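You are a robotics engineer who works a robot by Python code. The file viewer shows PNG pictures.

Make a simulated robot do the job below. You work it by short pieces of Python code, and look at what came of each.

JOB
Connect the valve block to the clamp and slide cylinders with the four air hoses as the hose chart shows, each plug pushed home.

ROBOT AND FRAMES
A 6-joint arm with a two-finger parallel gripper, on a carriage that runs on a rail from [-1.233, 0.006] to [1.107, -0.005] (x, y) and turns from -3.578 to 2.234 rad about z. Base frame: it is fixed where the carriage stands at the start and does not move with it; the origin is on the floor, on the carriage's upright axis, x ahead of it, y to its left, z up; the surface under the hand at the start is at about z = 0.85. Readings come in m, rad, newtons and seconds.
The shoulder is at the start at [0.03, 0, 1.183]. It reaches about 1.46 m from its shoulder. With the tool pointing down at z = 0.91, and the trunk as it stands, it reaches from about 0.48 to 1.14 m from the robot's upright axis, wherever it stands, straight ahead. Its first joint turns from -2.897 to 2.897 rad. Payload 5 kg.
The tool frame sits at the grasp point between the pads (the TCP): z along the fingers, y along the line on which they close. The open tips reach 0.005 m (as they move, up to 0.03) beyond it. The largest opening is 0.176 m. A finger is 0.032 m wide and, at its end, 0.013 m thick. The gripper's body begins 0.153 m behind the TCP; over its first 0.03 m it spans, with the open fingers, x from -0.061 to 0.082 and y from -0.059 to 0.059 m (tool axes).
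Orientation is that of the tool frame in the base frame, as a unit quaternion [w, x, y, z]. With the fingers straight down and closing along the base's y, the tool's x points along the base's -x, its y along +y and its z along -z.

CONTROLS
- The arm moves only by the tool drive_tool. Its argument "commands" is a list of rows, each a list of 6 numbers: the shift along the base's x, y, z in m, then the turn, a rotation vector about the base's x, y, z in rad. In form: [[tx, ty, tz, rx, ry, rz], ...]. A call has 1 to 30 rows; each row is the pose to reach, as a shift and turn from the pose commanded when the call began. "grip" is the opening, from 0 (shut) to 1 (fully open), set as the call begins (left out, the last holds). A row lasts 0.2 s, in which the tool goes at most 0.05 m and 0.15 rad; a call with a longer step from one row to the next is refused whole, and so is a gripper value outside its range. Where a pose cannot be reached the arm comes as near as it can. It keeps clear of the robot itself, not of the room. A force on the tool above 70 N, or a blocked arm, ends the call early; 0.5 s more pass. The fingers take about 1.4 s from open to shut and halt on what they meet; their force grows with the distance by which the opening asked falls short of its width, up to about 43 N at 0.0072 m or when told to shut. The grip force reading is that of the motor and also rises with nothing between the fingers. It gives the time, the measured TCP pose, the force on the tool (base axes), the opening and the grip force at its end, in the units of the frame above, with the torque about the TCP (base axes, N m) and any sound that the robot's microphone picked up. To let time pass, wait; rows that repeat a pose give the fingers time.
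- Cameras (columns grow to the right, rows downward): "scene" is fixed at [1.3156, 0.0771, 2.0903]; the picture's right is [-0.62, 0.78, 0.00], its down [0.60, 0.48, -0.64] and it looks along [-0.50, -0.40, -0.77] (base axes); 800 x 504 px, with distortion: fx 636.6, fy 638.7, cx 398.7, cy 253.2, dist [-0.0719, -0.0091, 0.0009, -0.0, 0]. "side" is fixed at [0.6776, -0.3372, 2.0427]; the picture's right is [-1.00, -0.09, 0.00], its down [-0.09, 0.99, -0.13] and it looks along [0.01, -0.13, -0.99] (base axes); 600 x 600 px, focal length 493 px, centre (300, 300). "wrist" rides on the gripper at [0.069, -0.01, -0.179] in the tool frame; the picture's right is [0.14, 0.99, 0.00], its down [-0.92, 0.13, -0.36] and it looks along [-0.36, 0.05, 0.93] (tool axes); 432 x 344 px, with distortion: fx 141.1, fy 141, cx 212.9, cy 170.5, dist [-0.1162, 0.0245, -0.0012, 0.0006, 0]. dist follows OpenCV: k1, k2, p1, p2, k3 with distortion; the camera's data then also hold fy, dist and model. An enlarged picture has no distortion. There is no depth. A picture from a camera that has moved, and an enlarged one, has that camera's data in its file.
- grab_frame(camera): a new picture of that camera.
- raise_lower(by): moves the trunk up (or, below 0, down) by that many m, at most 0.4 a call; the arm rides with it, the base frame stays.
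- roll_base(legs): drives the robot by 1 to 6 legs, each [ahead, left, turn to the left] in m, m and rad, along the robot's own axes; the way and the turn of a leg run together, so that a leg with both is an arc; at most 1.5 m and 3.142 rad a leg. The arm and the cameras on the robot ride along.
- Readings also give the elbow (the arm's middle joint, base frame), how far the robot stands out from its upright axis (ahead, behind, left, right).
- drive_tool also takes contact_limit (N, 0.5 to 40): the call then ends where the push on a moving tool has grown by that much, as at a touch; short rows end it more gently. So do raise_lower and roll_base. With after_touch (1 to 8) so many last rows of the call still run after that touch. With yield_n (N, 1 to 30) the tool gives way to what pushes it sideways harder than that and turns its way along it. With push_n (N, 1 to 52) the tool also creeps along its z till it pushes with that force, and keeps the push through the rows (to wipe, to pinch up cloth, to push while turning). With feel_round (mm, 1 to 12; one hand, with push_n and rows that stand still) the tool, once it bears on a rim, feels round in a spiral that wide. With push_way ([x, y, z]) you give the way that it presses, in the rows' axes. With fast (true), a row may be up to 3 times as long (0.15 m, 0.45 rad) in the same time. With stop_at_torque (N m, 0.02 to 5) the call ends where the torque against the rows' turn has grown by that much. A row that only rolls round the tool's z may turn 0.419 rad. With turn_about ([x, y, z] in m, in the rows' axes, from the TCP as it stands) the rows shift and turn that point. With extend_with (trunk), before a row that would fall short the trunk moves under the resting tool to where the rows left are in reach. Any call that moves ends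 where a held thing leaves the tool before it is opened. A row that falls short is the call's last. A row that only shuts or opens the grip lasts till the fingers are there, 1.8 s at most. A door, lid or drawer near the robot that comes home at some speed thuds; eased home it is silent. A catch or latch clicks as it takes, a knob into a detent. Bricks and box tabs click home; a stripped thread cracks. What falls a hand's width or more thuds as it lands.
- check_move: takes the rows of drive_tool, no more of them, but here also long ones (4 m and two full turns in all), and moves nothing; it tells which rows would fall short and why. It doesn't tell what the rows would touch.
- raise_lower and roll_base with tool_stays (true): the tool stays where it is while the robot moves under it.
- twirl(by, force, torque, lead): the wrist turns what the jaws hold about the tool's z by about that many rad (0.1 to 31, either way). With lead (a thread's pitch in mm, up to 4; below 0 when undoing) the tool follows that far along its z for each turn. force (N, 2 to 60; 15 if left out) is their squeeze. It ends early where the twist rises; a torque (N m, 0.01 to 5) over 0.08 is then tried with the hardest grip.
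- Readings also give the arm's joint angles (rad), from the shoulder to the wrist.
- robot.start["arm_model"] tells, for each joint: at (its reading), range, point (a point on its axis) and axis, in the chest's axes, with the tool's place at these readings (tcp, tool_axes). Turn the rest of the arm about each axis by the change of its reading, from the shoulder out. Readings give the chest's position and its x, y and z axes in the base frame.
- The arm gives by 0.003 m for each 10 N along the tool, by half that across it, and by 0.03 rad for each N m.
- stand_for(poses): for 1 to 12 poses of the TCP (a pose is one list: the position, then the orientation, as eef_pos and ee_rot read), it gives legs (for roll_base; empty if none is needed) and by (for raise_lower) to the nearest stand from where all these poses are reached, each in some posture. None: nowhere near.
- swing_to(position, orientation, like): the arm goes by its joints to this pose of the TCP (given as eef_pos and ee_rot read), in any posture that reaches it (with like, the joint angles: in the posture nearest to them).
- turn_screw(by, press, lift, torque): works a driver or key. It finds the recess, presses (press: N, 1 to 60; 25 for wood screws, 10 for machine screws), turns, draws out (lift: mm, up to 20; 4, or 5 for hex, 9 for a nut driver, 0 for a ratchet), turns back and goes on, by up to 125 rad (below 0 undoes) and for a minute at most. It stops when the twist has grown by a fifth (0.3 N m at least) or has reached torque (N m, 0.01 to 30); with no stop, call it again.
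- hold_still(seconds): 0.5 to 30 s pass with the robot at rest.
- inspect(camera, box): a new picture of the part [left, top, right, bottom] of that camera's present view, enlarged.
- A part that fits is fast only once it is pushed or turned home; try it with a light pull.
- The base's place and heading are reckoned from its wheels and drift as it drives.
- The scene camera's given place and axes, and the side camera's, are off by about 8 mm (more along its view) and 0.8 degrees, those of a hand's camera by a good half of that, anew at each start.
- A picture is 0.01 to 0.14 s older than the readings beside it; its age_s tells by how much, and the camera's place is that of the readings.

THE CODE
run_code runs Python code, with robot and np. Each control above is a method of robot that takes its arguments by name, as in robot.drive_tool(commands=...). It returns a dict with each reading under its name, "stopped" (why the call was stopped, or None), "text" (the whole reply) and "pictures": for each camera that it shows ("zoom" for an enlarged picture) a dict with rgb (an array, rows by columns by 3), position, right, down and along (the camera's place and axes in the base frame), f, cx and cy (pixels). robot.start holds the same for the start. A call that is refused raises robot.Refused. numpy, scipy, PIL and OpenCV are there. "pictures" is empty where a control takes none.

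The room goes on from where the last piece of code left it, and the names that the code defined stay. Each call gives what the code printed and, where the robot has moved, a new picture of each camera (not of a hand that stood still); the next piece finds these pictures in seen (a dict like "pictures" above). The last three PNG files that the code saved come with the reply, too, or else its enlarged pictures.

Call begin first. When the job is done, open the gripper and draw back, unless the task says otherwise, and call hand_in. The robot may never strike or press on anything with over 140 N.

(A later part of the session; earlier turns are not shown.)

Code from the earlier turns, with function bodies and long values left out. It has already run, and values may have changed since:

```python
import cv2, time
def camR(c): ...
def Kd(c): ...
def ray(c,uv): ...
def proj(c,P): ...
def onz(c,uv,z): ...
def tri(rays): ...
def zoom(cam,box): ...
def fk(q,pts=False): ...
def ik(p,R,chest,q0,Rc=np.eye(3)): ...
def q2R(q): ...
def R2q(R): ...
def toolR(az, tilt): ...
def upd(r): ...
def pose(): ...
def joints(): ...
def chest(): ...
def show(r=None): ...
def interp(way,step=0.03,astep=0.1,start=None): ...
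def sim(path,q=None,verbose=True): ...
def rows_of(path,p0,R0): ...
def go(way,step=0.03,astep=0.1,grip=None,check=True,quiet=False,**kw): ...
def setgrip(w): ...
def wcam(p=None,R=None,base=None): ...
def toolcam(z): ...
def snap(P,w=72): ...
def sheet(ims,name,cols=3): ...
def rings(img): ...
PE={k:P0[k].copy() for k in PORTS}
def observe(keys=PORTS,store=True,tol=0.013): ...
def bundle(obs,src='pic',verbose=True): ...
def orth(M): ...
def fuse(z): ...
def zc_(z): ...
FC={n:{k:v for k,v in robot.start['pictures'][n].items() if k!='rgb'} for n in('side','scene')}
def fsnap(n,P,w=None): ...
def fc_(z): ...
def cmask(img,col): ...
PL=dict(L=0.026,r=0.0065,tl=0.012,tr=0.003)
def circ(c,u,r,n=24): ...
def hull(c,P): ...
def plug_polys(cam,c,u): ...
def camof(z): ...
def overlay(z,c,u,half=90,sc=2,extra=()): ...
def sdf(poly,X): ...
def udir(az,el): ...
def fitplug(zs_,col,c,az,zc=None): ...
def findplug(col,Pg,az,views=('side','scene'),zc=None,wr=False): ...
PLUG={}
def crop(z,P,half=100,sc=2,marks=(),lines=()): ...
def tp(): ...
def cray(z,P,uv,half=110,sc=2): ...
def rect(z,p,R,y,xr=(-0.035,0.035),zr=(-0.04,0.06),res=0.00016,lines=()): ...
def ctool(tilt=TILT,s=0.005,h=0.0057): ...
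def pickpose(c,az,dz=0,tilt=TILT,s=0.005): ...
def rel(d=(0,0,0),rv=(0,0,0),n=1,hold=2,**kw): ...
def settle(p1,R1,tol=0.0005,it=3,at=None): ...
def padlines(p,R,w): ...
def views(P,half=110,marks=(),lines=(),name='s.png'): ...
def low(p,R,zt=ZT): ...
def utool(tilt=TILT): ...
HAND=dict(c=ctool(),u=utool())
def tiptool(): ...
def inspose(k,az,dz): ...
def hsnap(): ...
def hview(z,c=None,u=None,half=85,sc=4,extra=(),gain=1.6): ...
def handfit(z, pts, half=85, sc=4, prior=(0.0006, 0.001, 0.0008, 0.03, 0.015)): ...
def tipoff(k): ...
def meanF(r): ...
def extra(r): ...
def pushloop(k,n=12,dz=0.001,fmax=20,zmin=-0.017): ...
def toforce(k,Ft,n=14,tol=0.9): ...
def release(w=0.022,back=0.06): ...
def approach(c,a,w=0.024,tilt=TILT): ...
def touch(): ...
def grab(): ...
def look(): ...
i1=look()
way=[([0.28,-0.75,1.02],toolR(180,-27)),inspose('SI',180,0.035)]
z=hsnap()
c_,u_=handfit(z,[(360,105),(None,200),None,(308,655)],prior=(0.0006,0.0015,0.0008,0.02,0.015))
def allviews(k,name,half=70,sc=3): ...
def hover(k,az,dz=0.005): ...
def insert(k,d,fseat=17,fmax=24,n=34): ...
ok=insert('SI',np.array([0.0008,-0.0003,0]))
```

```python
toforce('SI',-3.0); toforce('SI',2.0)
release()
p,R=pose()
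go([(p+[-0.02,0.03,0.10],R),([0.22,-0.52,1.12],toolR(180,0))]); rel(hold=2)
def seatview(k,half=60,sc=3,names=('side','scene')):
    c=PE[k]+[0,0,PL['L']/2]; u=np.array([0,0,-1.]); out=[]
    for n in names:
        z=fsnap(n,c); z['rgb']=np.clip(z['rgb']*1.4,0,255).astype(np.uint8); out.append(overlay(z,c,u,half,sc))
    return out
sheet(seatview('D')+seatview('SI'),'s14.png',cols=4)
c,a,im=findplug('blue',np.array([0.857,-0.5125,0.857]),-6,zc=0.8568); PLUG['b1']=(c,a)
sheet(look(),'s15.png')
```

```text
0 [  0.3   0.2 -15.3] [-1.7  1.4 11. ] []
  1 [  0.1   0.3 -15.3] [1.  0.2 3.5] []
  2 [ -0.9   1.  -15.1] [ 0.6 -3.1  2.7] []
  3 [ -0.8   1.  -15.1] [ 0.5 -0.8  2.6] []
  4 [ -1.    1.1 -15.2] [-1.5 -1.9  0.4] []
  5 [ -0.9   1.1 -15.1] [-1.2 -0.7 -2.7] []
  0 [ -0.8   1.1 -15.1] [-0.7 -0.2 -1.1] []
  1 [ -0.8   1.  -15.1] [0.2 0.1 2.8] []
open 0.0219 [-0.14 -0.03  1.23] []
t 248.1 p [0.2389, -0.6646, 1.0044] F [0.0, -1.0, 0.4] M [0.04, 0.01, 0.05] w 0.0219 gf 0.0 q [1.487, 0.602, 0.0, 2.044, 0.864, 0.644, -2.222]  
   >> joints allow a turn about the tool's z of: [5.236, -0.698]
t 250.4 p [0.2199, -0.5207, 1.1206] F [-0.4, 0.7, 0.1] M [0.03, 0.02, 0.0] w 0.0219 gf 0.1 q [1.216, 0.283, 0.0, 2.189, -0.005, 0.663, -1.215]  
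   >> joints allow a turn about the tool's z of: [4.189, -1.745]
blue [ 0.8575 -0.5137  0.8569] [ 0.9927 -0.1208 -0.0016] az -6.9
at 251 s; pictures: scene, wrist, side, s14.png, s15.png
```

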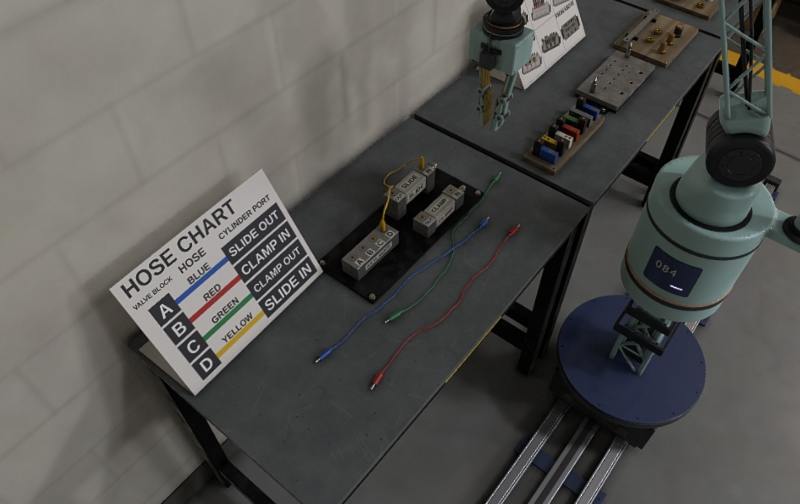

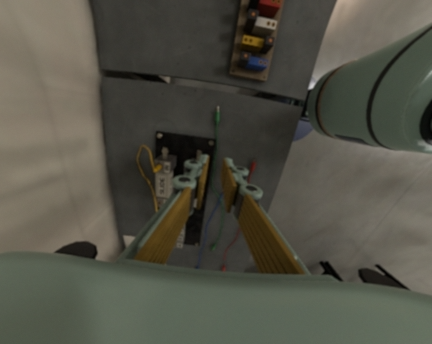

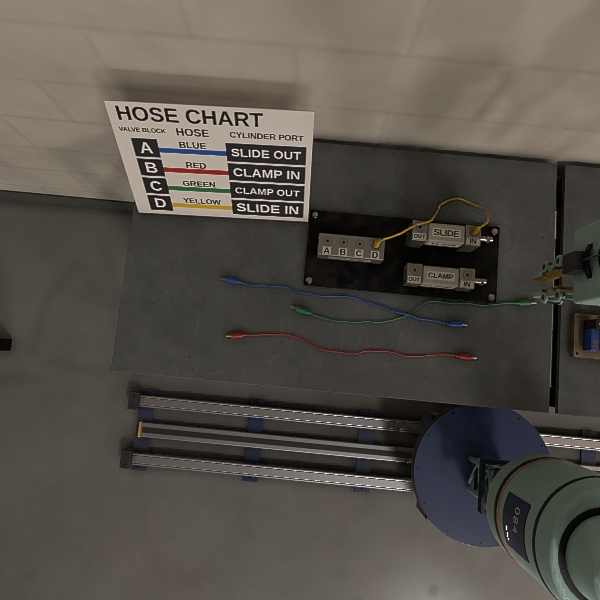

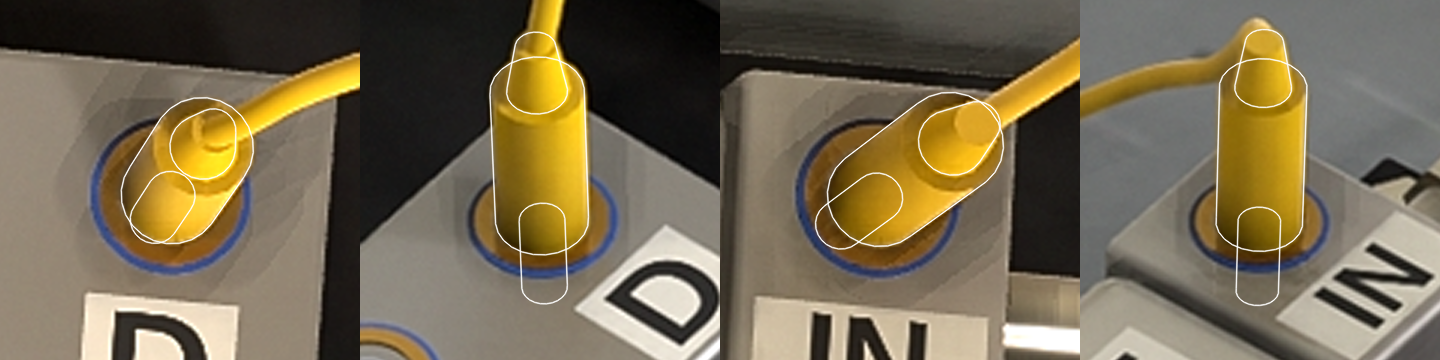

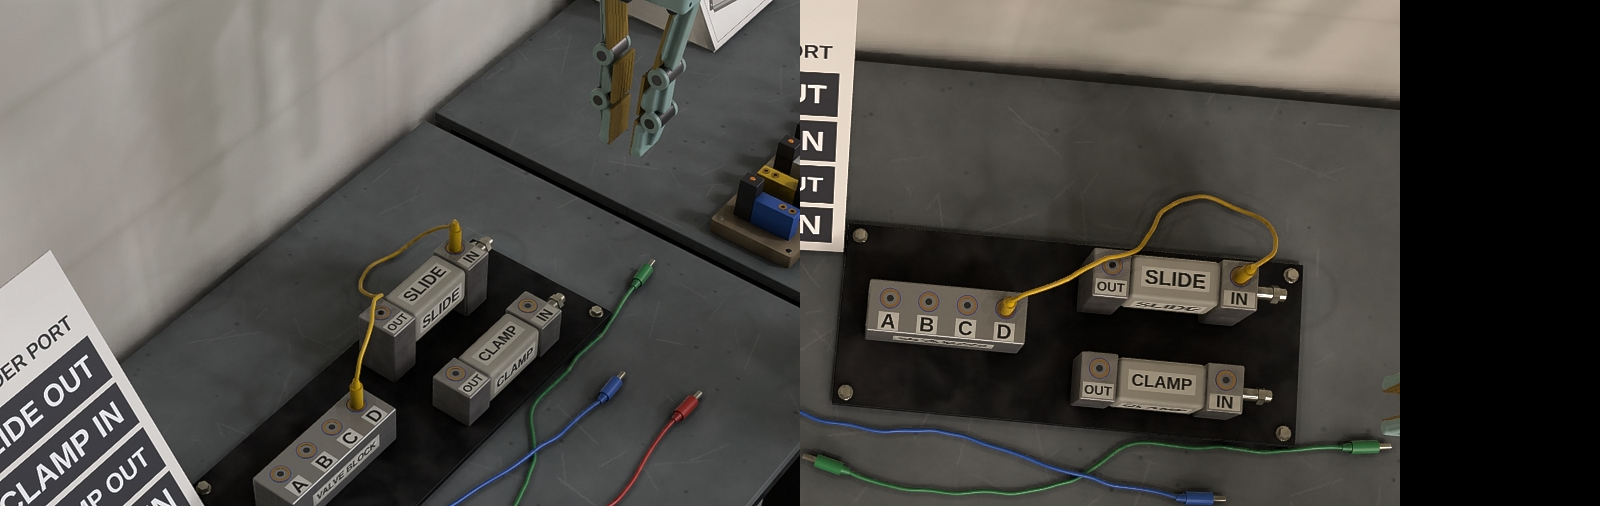

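```python
def trace(col,start,d0,boxes=([280,110,520,300],[290,150,540,380]),step=0.012,n=50,zs_=None):
    if zs_ is None:
        zs_=[]
        for nme,b in zip(('scene','side'),boxes):
            z=zoom(nme,b); z['n']=nme; zs_.append(z)
    D=[]
    for z in zs_:
        m=(cmask(z['rgb'],col)>0.4).astype(np.uint8)
        D.append(cv2.GaussianBlur(cv2.distanceTransform(1-m,cv2.DIST_L2,5)-cv2.distanceTransform(m,cv2.DIST_L2,5),(0,0),0.8))
    from scipy.ndimage import map_coordinates
    g=np.random.default_rng(0).normal(size=(6000,3)); g/=np.linalg.norm(g,axis=1)[:,None]
    P=[np.array(start,float)]; d=np.array(d0,float)
    for i in range(n):
        cand=g[g@d>0.6]; Q=P[-1]+step*cand; cost=(1-cand@d)*4
        for z,Dm in zip(zs_,D):
            uv=proj(camof(z),Q); cost=cost+np.minimum(map_coordinates(Dm,[uv[:,1],uv[:,0]],order=1,cval=30),12)
        j=cost.argmin()
        if cost[j]>14: break
        P.append(Q[j]); d=cand[j]
    return np.array(P)
HY=trace('yellow',PE['D']+[0,0,0.033],[0,0,1.]); print(len(HY)); print(HY[::2])
print('dist to SO axis',[(round(float(np.linalg.norm(q[:2]-PE['SO'][:2])),3),round(float(q[2]),3)) for q in HY if np.linalg.norm(q[:2]-PE['SO'][:2])<0.04])
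```

```text
51
[[ 0.5217 -0.6208  0.938 ]
 [ 0.529  -0.6112  0.9571]
 [ 0.53   -0.6073  0.9807]
 [ 0.5343 -0.5994  1.0029]
 [ 0.5373 -0.5919  1.0255]
 [ 0.5404 -0.5852  1.0483]
 [ 0.5438 -0.5792  1.0713]
 [ 0.547  -0.5735  1.0944]
 [ 0.5552 -0.5651  1.1148]
 [ 0.5575 -0.548   1.1305]
 [ 0.5539 -0.5371  1.1493]
 [ 0.5567 -0.5544  1.1639]
 [ 0.551  -0.5664  1.1469]
 [ 0.5356 -0.5774  1.1322]
 [ 0.5211 -0.5874  1.1159]
 [ 0.5062 -0.5978  1.1002]
 [ 0.4925 -0.6092  1.0843]
 [ 0.4794 -0.6204  1.0678]
 [ 0.4662 -0.6317  1.0512]
 [ 0.4513 -0.642   1.0355]
 [ 0.4347 -0.6507  1.0206]
 [ 0.4209 -0.662   1.0046]
 [ 0.4102 -0.6746  0.9873]
 [ 0.402  -0.6883  0.9694]
 [ 0.3931 -0.702   0.9519]
 [ 0.3861 -0.7153  0.9332]]
dist to SO axis [(0.036, 1.035), (0.028, 1.027), (0.019, 1.021), (0.012, 1.013), (0.007, 1.005), (0.01, 0.996), (0.017, 0.987), (0.024, 0.979), (0.032, 0.969), (0.04, 0.961)]
at 251 s; pictures: 429_zoom.png, 430_zoom.png
```

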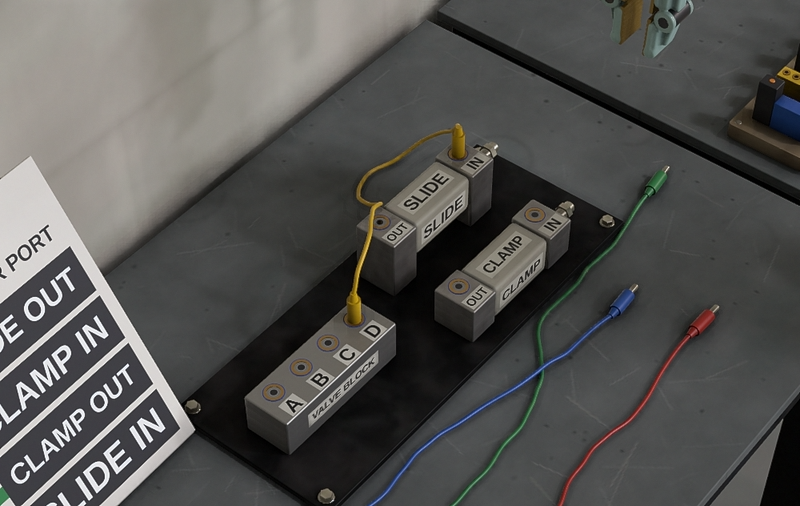

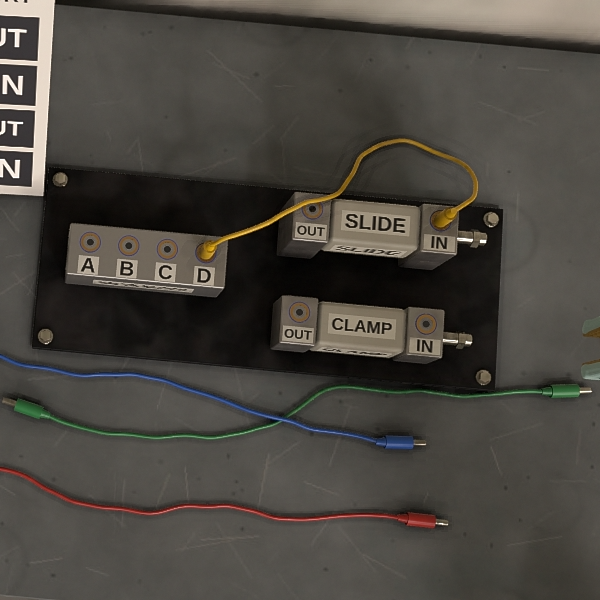

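```python
zF=[]
for nme,b in zip(('scene','side'),([280,110,520,300],[290,150,540,380])):
    z=zoom(nme,b); z['n']=nme; zF.append(z)
way=[([0.33,-0.54,1.10],toolR(135,0)),([0.42,-0.54,1.03],toolR(90,-5))]
sim(interp(way)); go(way,grip=0.15/0.176); rel(hold=2)
zw=snap(np.array([0.41,-0.68,0.94]),w=150)
HY=trace('yellow',PE['D']+[0,0,0.033],[0,0,1.],zs_=zF+[zw]); print(len(HY)); print(HY[::2])
print('dist to SO axis',[(round(float(np.linalg.norm(q[:2]-PE['SO'][:2])),3),round(float(q[2]),3)) for q in HY if np.linalg.norm(q[:2]-PE['SO'][:2])<0.04])
sheet([crop(z,np.array([0.41,-0.68,0.94]),200,1.4,lines=[HY]) for z in zF+[zw]],'s16.png')
```

```text
sim n 16 err 0.0 jump 0.14 end [ 0.92  0.5   0.    2.07 -0.11  0.51  0.74] min|j6| 0.51 lo [ 0.92  0.3   0.    2.07 -0.11  0.51 -1.1 ] hi [1.2  0.5  0.   2.17 0.   0.69 0.74]
t 254.9 p [0.4191, -0.54, 1.0292] F [0.3, 0.3, -0.3] M [0.03, -0.03, 0.01] w 0.1502 gf 0.0 q [0.92, 0.499, 0.0, 2.072, -0.108, 0.504, 0.742]  
   >> joints allow a turn about the tool's z of: [2.269, -3.665]
51
[[ 0.5217 -0.6208  0.938 ]
 [ 0.5129 -0.6216  0.96  ]
 [ 0.4925 -0.6293  0.9699]
 [ 0.4716 -0.6408  0.9696]
 [ 0.4527 -0.6544  0.9649]
 [ 0.4338 -0.666   0.956 ]
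 [ 0.4174 -0.675   0.9411]
 [ 0.4033 -0.6852  0.9246]
 [ 0.3918 -0.6977  0.9079]
 [ 0.3825 -0.7124  0.8913]
 [ 0.373  -0.7293  0.8773]
 [ 0.3627 -0.7472  0.8654]
 [ 0.3461 -0.7615  0.8558]
 [ 0.3266 -0.7726  0.8476]
 [ 0.3037 -0.7735  0.8459]
 [ 0.2838 -0.7621  0.8528]
 [ 0.2644 -0.7517  0.8621]
 [ 0.2609 -0.738   0.881 ]
 [ 0.2594 -0.7212  0.8981]
 [ 0.2642 -0.7036  0.9135]
 [ 0.2732 -0.6896  0.9303]
 [ 0.2877 -0.6788  0.946 ]
 [ 0.3028 -0.6658  0.9357]
 [ 0.2943 -0.6752  0.9181]
 [ 0.283  -0.686   0.9005]
 [ 0.2666 -0.6972  0.887 ]]
dist to SO axis [(0.03, 0.965), (0.019, 0.961), (0.008, 0.956), (0.004, 0.948), (0.011, 0.941), (0.02, 0.933), (0.028, 0.925), (0.037, 0.917)]
at 256 s; pictures: scene, wrist, side, s16.png
```

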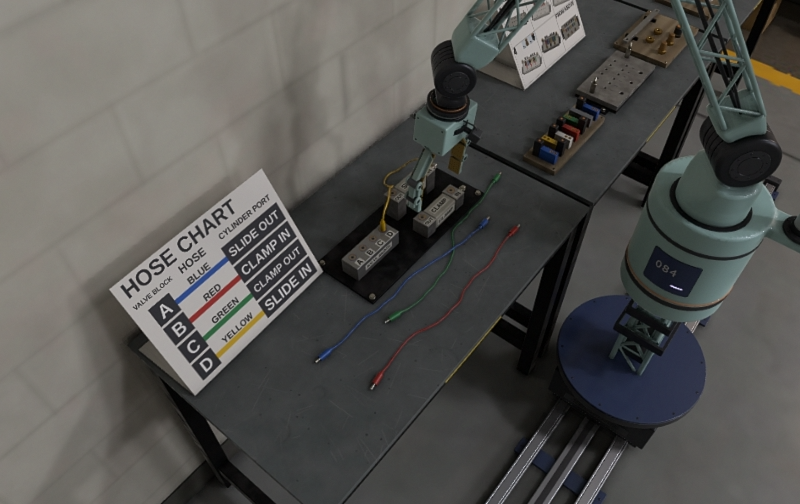

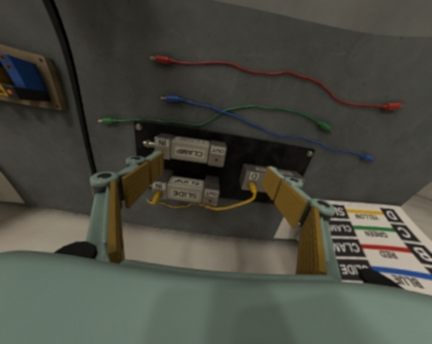

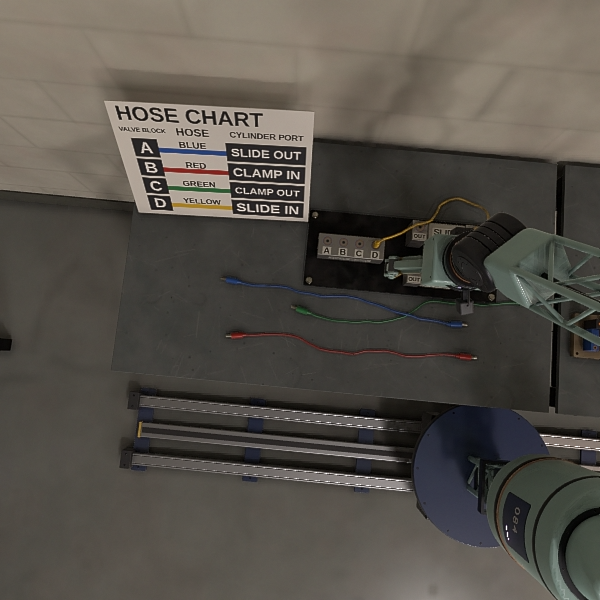

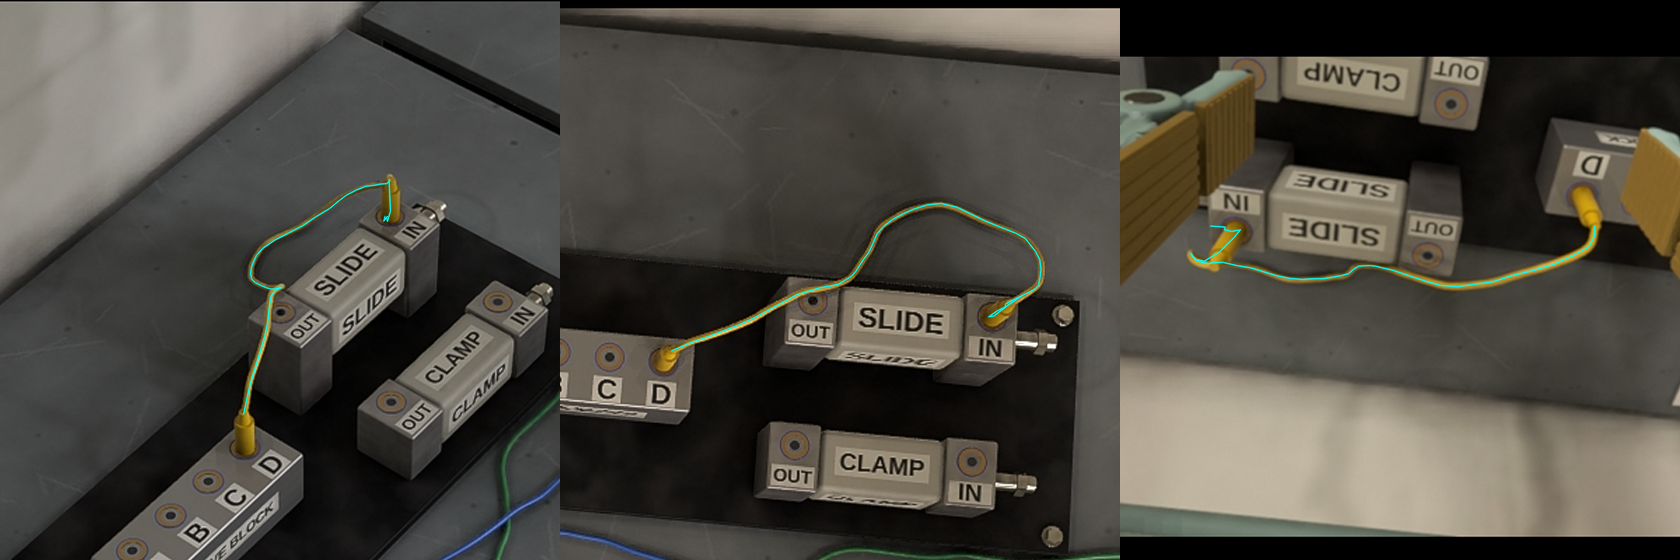

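```python
Rn=toolR(90,0)
go([([0.448,-0.595,1.02],Rn)],grip=0.004/0.176)
go([([0.448,-0.595,0.9675],Rn)],step=0.005,contact_limit=4)
go([([0.46,-0.65,0.9675],Rn),([0.478,-0.715,0.9675],Rn)],step=0.005,contact_limit=4)
rel(hold=5); i1=look()
go([([0.478,-0.70,1.05],Rn)],step=0.005,contact_limit=4)
go([([0.42,-0.52,1.08],Rn)]); rel(hold=5)
sheet(i1+look(),'s17.png',cols=2)
```

```text
t 257.0 p [0.4496, -0.5972, 1.0163] F [0.2, -0.3, 0.1] M [0.06, 0.01, -0.03] w 0.0028 gf 0.0 q [0.956, 0.6, 0.0, 1.88, -0.009, 0.658, 0.618]  
   >> joints allow a turn about the tool's z of: [2.269, -3.491]
t 259.3 p [0.4461, -0.5944, 0.9711] F [0.0, 0.1, -0.5] M [0.05, 0.01, 0.0] w 0.0033 gf 0.0 q [0.96, 0.651, 0.0, 1.909, 0.007, 0.581, 0.602]  
   >> joints allow a turn about the tool's z of: [2.269, -3.491]
t 265.4 p [0.479, -0.7151, 0.968] F [0.1, 0.0, 0.3] M [0.03, 0.05, 0.03] w 0.0033 gf 0.0 q [1.011, 0.782, 0.0, 1.602, -0.005, 0.759, 0.562]  
   >> joints allow a turn about the tool's z of: [2.443, -3.491]
t 270.6 p [0.4764, -0.7011, 1.0509] F [0.2, -0.4, 0.2] M [0.0, -0.05, -0.02] w 0.0033 gf 0.1 q [1.005, 0.684, 0.0, 1.6, 0.005, 0.855, 0.559]  
   >> joints allow a turn about the tool's z of: [2.443, -3.491]
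t 272.6 p [0.4221, -0.5201, 1.0828] F [-0.2, -0.2, 0.5] M [-0.01, 0.04, -0.01] w 0.0033 gf 0.0 q [0.925, 0.442, 0.0, 2.014, -0.003, 0.684, 0.654]  
   >> joints allow a turn about the tool's z of: [2.269, -3.665]
at 274 s; pictures: scene, wrist, side, s17.png
```

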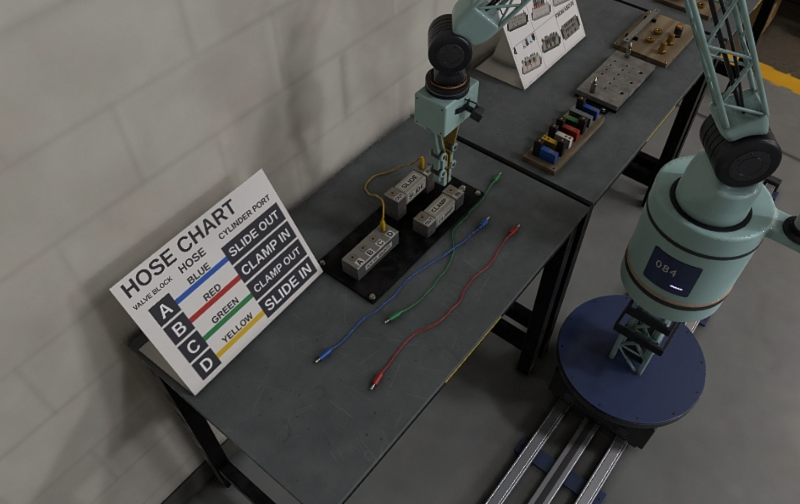

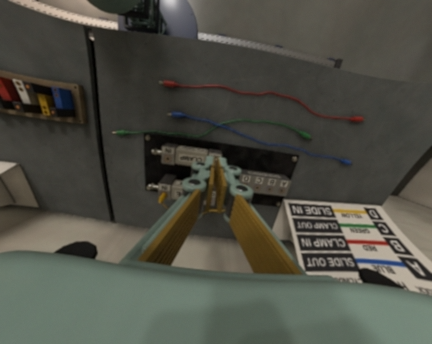

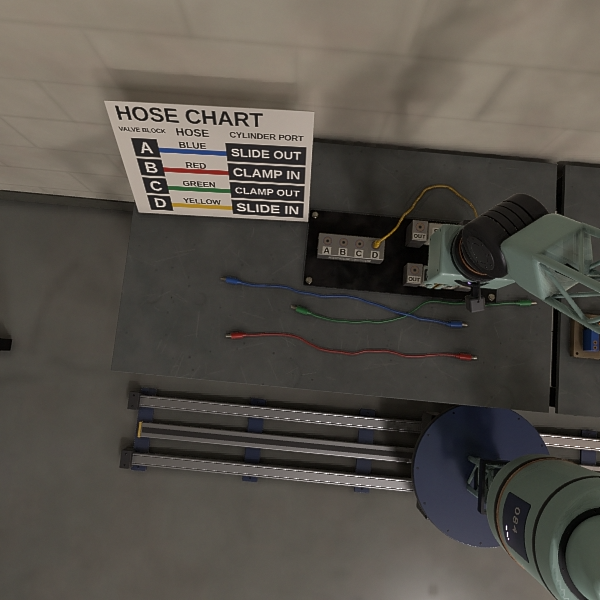

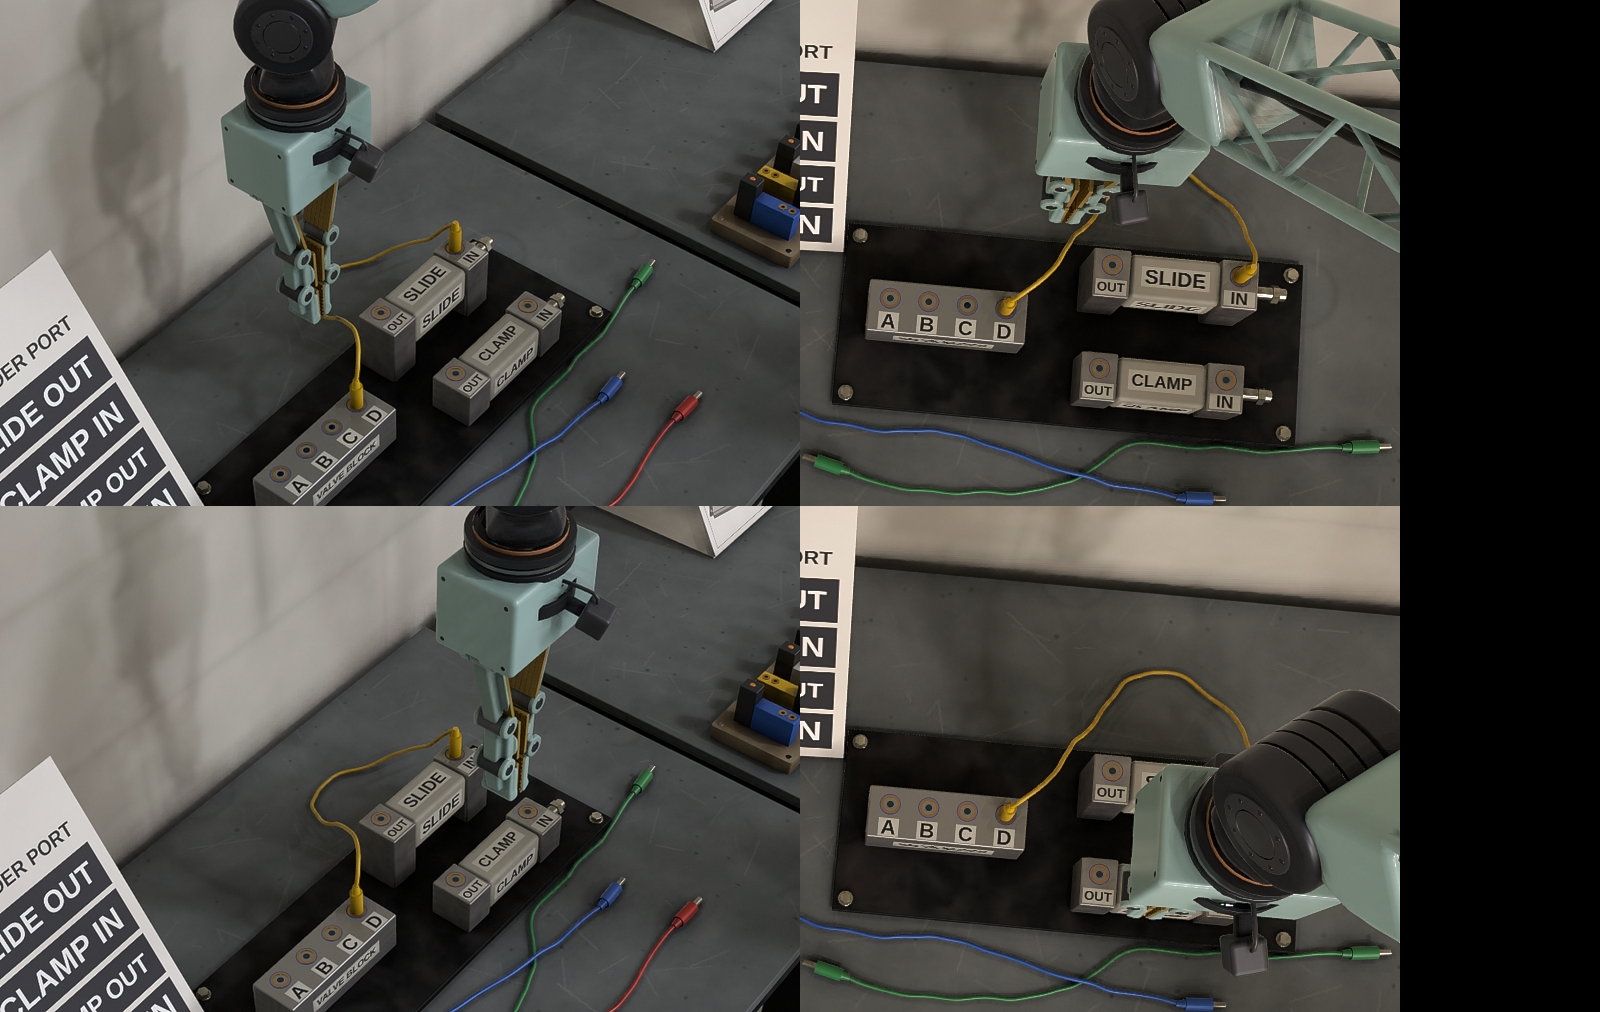

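```python
for a_,b_ in[((105,101),(110,289)),((314,112),(263,169)),((138,212),(194,396)),((308,221),(323,271))]:
    print('chart corner',tri([ray(FC['side'],a_),ray(FC['scene'],b_)]))
def grab(wg=0.0088):
    upd(robot.drive_tool(commands=[[0]*6]*3,grip=0.016/0.176))
    upd(robot.drive_tool(commands=[[0]*6]*3,grip=0.0118/0.176))
    r=upd(robot.drive_tool(commands=[[0]*6]*3,grip=wg/0.176)); print('grab',r['width'],r['grasp_force'],meanF(r),extra(r))
    HAND.update(c=np.array([-0.0079,-0.0002,0.030]),u=utool())
    for dz in(0.004,0.02):
        r=rel((0,0,dz),n=4,hold=3); print('lift',r['width'],r['grasp_force'],meanF(r),extra(r))
    return r['width']>0.012
c,a=PLUG['b1']
way=[([0.62,-0.47,1.10],toolR(40,0)),([0.78,-0.50,1.04],toolR(a,15)),pickpose(c,a,0.07)]
sim(interp(way)); go(way,grip=0.024/0.176)
approach(c,a); p,R=touch(); print('plug in tool',R.T@(c-p),ctool())
views(c,marks=[c],name='s18.png');
```

```text
chart corner (array([ 1.1093, -0.8124,  1.1158]), [0.0003167791532603711, 0.00031677915325997285])
chart corner (array([ 0.6915, -0.8248,  1.1168]), [0.0017050990686561449, 0.001705099068656089])
chart corner (array([ 1.1081, -0.6638,  0.8562]), [2.435619850481521e-05, 2.4356198504146038e-05])
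chart corner (array([ 0.6862, -0.6783,  0.8573]), [0.0006608306437227537, 0.0006608306437229157])
sim n 27 err 0.0 jump 0.48 end [0.75 0.91 0.   1.99 2.42 0.91 0.18] min|j6| 0.32 lo [ 0.64  0.45  0.    1.63 -0.    0.32  0.18] hi [0.89 0.91 0.   1.99 2.42 0.91 2.45]
t 280.8 p [0.837, -0.5118, 0.9499] F [-0.2, -0.1, 0.0] M [-0.01, -0.05, -0.03] w 0.0241 gf 0.0 q [0.747, 0.911, 0.0, 1.981, 2.416, 0.904, 0.182]  
   >> joints allow a turn about the tool's z of: [2.793, -3.142]
settled 1 [-0.2 -0.3  0.1] [-0.005 -0.003  0.005]
stopped in row 14: the force on the tool changed by as much as was asked; the commanded pose now lies on the row's line, as far along as the tool got
corner z 0.8496 [-0.39  0.06  0.22]
plug in tool [-0.0071  0.0014  0.0297] [-0.0087  0.      0.0294]
at 290 s; pictures: scene, wrist, side, s18.png
```

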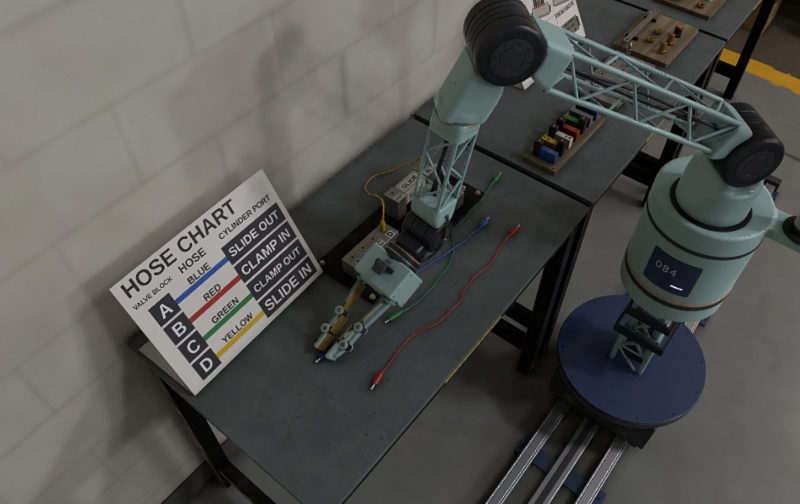

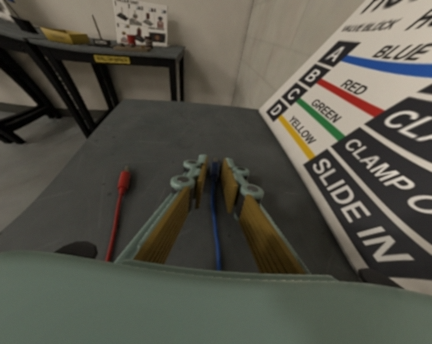

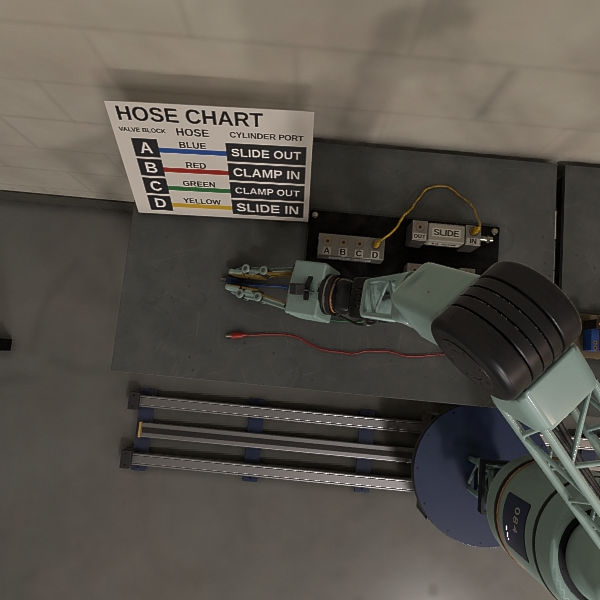

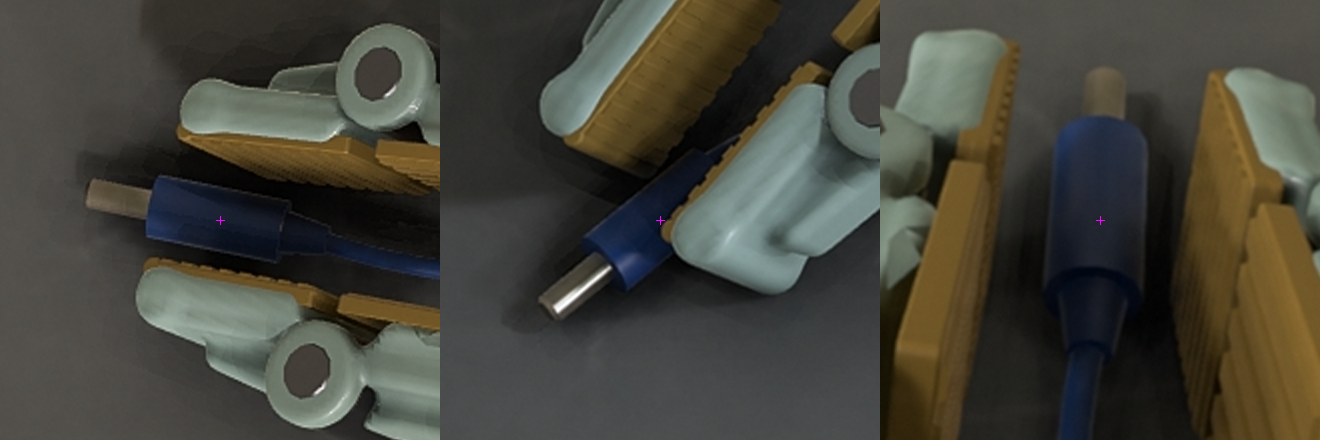

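```python
assert grab()
way=[([0.80,-0.51,0.99],toolR(-5,45)),([0.74,-0.55,1.05],toolR(0,5)),inspose('A',0,0.05)]
sim(interp(way)); go(way,step=0.015,astep=0.06); rel(hold=3)
z=hsnap(); sheet(hview(z,gain=2.2),'s19.png')
```

```text
grab 0.0131 20.1 [ 0.41 -0.31 -0.27] []
lift 0.0131 19.7 [-0.13 -0.01 -0.18] []
lift 0.0131 20.3 [-0.4   0.44  0.05] []
sim n 18 err 0.0 jump 0.38 end [ 0.67  0.99  0.    1.11 -0.29  1.42  2.57] min|j6| 0.37 lo [ 0.67  0.7   0.    1.11 -0.29  0.37  0.2 ] hi [0.75 0.99 0.   1.98 2.38 1.42 2.57]
t 302.7 p [0.6553, -0.6206, 1.0058] F [-0.3, 0.3, 0.4] M [-0.04, -0.02, 0.04] w 0.0131 gf 19.9 q [0.674, 0.983, 0.0, 1.126, -0.29, 1.412, 2.569]  
   >> joints allow a turn about the tool's z of: [0.349, -5.585]
at 304 s; pictures: scene, wrist, side, s19.png
```

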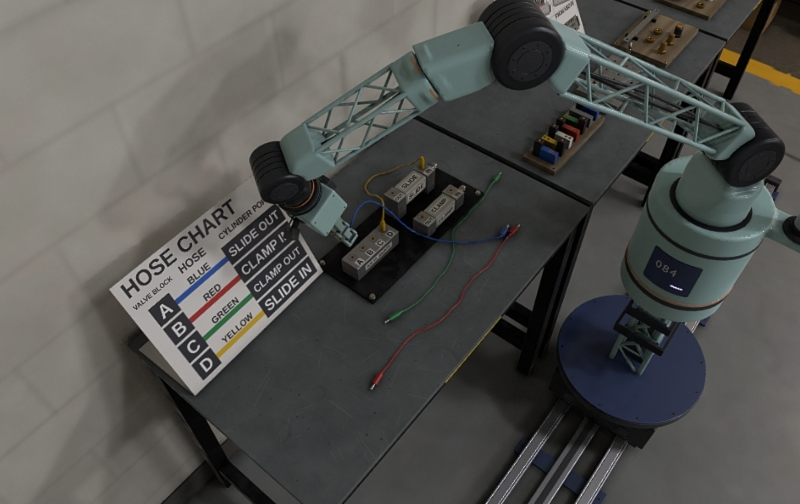

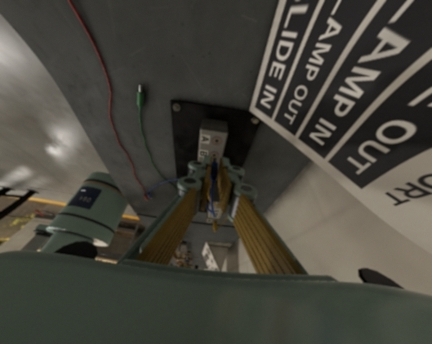

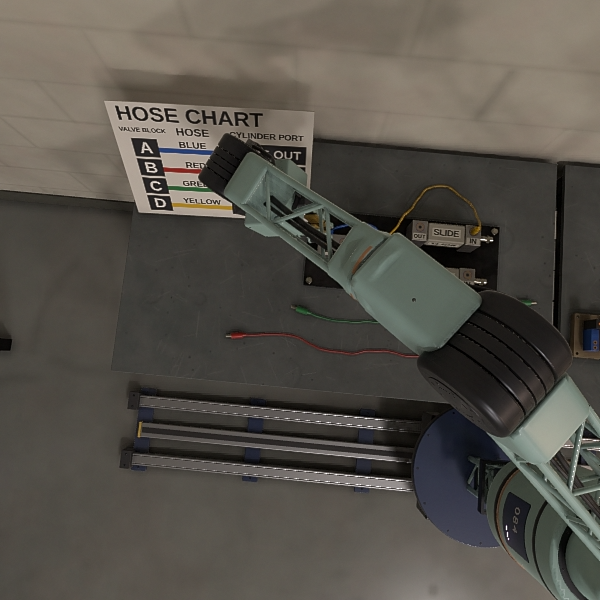

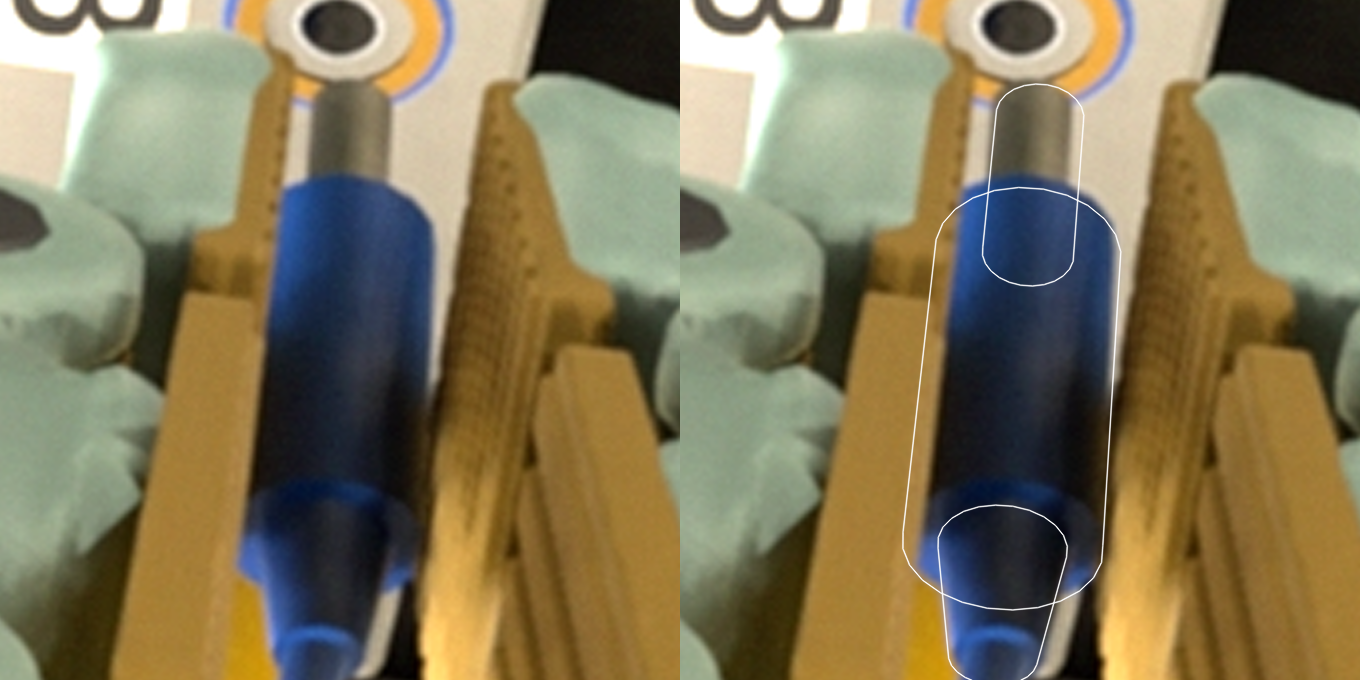

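```python
c_,u_=handfit(z,[(352,78),(None,176),(None,481),(316,627)],prior=(0.0006,0.0015,0.0008,0.02,0.015)); print(c_,u_)
HAND.update(c=c_,u=u_)
hover('A',0); d=allviews('A','s20.png')
```

```text
handfit [ 0.0002  0.0003 -0.0002  0.0135 -0.0155] [-0.7  0.3  1.7 -1.1  0.2 -0.2  0.3  0.2 -0.2  0.7 -1. ]
[-0.0076 -0.0004  0.0302] [ 0.466  -0.0155  0.8847]
settled 2 [ 0.6 -0.  -0.4] [-0.002 -0.007  0.003]
tip-port mm [-0.6  0.   5.4] axis [-0.007  0.017 -1.   ]
at 310 s; pictures: scene, wrist, side, s20.png
```

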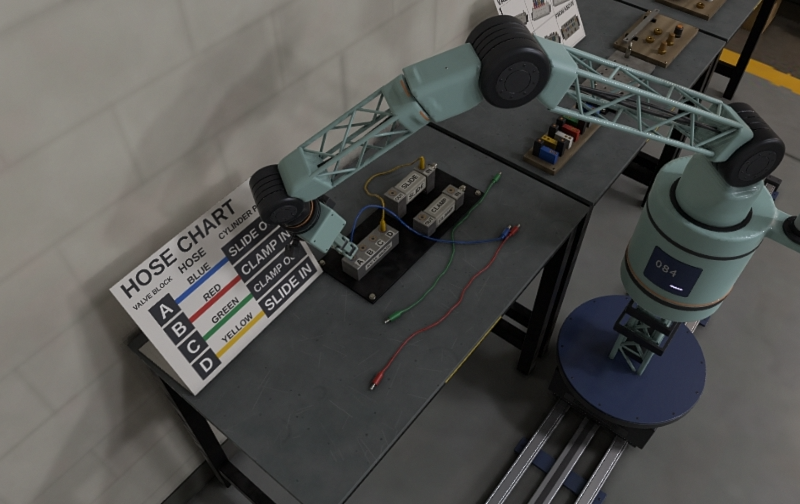

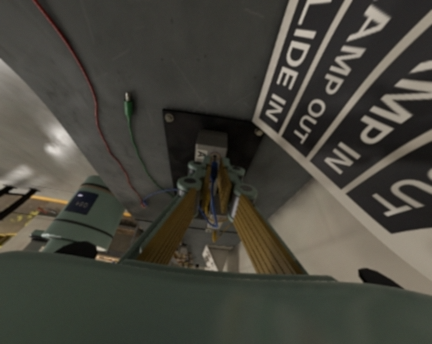

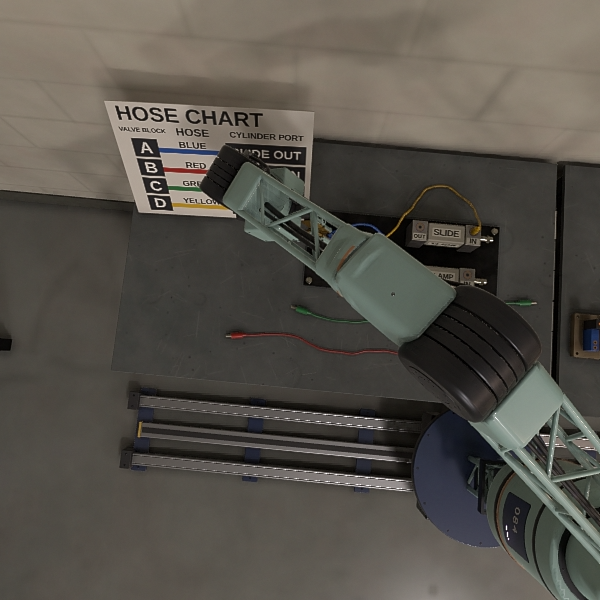

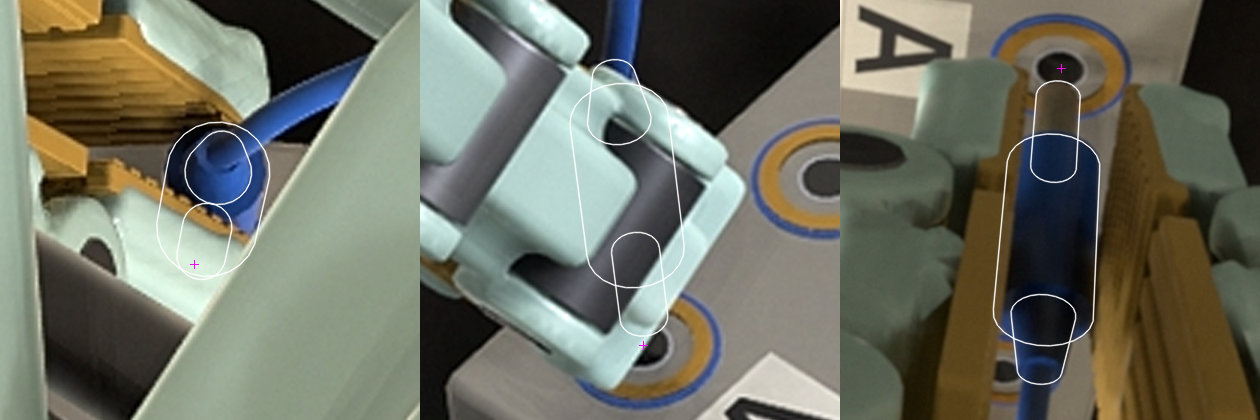

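```python
ok=insert('A',d*[0.7,1,1]); print(ok); allviews('A','s21.png')
```

```text
first [ 0.1 -0.7 -4.3] [ 0.8 -1.9  1.5]
0 [ 0.8  0.4 -4. ] [-1.3  0.8  2.7] 0.0131 []
1 [ 0.8  0.5 -4.5] [-0.6 -0.   3.3] 0.0131 []
2 [-0.7  0.7 -7.1] [-0.6 -0.3  3.3] 0.0131 []
3 [-0.5 -0.1 -8.5] [-0.6 -0.4  3.2] 0.0131 []
4 [-0.6  0.  -8.8] [-0.3 -0.2  3.8] 0.0131 []
5 [ 0.6  0.7 -9.3] [0.2 0.4 5.4] 0.0131 []
6 [ 0.6  0.7 -9.2] [-0.1  0.3  4.2] 0.0131 []
7 [ 0.6  0.9 -9.3] [-0.5  0.2  6.5] 0.0131 []
8 [-0.1  1.3 -9.8] [-0.9  0.1  9. ] 0.0131 []
9 [-0.2  0.8 -9.7] [ 0.6 -0.1 10.5] 0.0131 []
10 [-0.2  0.8 -9.7] [ 0.3 -0.2 10.3] 0.0131 []
11 [  0.3   0.  -11. ] [-0.3 -0.  12.3] 0.0131 []
12 [  0.    1.6 -12.1] [ 0.1  1.4 10.2] 0.0131 []
13 [  0.5   1.9 -16.1] [-0.7  0.4  9.6] 0.0131 ['heard: snap']
14 [  0.5   1.9 -16.1] [-0.9  0.5 10. ] 0.0131 []
15 [ -0.2   1.2 -15.4] [-1.  -0.  11.1] 0.0131 []
16 [ -0.2   1.2 -15.5] [-1.4  0.  12.9] 0.0131 []
17 [ -0.1   1.2 -15.8] [-1.3  0.2 14.6] 0.0131 []
18 [  0.1   0.8 -15.8] [ 0.8  0.2 14.4] 0.0131 []
19 [ -1.    1.2 -17.5] [ 1.3 -0.2 16.3] 0.0131 []
True
tip-port mm [ -1.    0.5 -17.8] axis [-0.015  0.016 -1.   ]
at 331 s; pictures: scene, wrist, side, s21.png
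```

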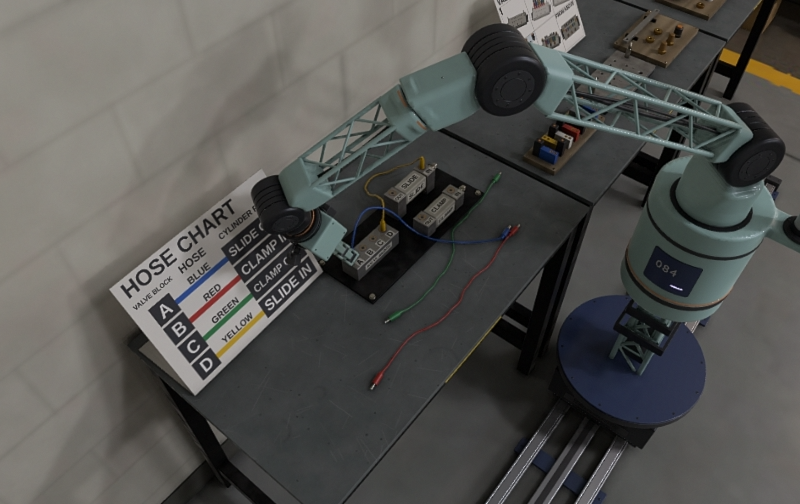

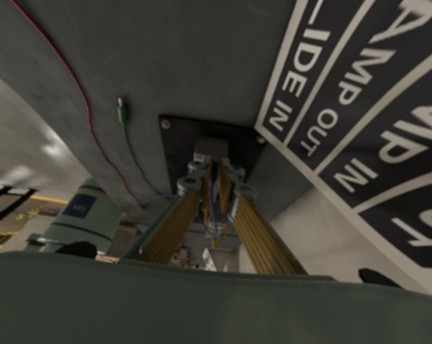

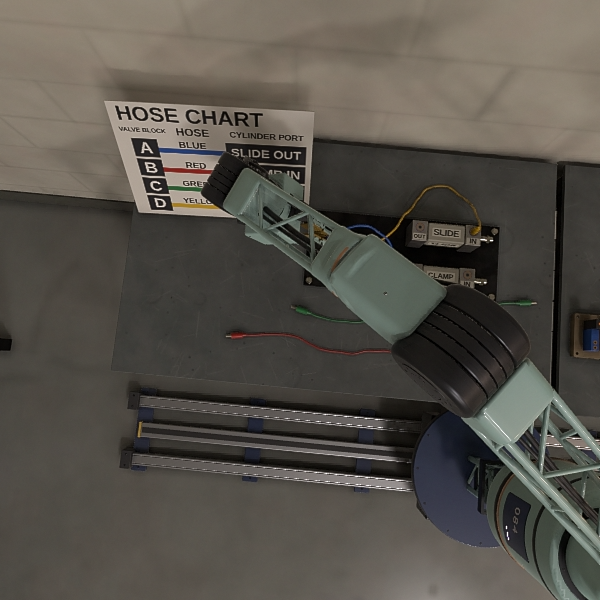

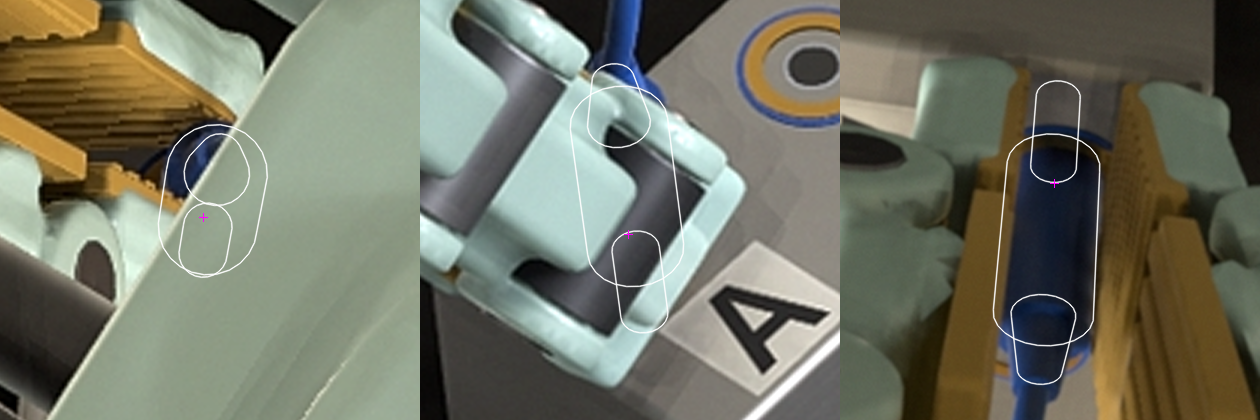

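```python
toforce('A',-3.0); toforce('A',1.5)
release()
p,R=pose()
go([(p+[0.0,0.04,0.10],R),([0.62,-0.48,1.16],toolR(30,0)),([0.45,-0.46,1.16],toolR(105,0)),([0.27,-0.46,1.10],toolR(180,0))],grip=0.08/0.176); rel(hold=2)
sheet(seatview('A')+seatview('D'),'s22.png',cols=4)
sheet([zoom('scene',[330,150,560,300])['rgb'],zoom('side',[310,190,550,390])['rgb']],'s23.png')
```

```text
0 [ -0.9   1.1 -17.5] [ 1.8 -0.8 12.7] []
  1 [ -0.9   1.1 -17.5] [0.6 1.2 7.9] []
  2 [ -0.9   1.2 -17.4] [ 3.  -1.2  2.8] []
  3 [ -1.    1.1 -17.4] [2.2 1.  0.2] []
  4 [ -1.    1.1 -17.4] [ 1.1  0.7 -3. ] []
  0 [ -0.7   1.3 -17.5] [-2.3  2.1 -0.4] []
  1 [ -0.6   1.3 -17.5] [ 0.1  0.2 -0.3] []
  2 [ -0.7   1.3 -17.4] [-0.   0.7  2.3] []
open 0.0217 [-0.17 -0.05  0.89] []
t 342.2 p [0.6991, -0.6221, 0.9794] F [-0.1, 0.6, 0.2] M [-0.04, 0.02, 0.0] w 0.0215 gf 0.0 q [0.646, 1.086, 0.0, 0.956, -0.286, 1.51, 2.576]  
   >> joints allow a turn about the tool's z of: [0.349, -5.585]
t 351.1 p [0.2717, -0.4617, 1.1004] F [-0.1, -0.1, 0.3] M [0.01, -0.02, 0.01] w 0.0797 gf 0.1 q [1.089, 0.271, 0.0, 2.272, 0.002, 0.592, -1.084]  
   >> joints allow a turn about the tool's z of: [4.014, -1.92]
at 352 s; pictures: scene, wrist, side, s22.png, s23.png
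```

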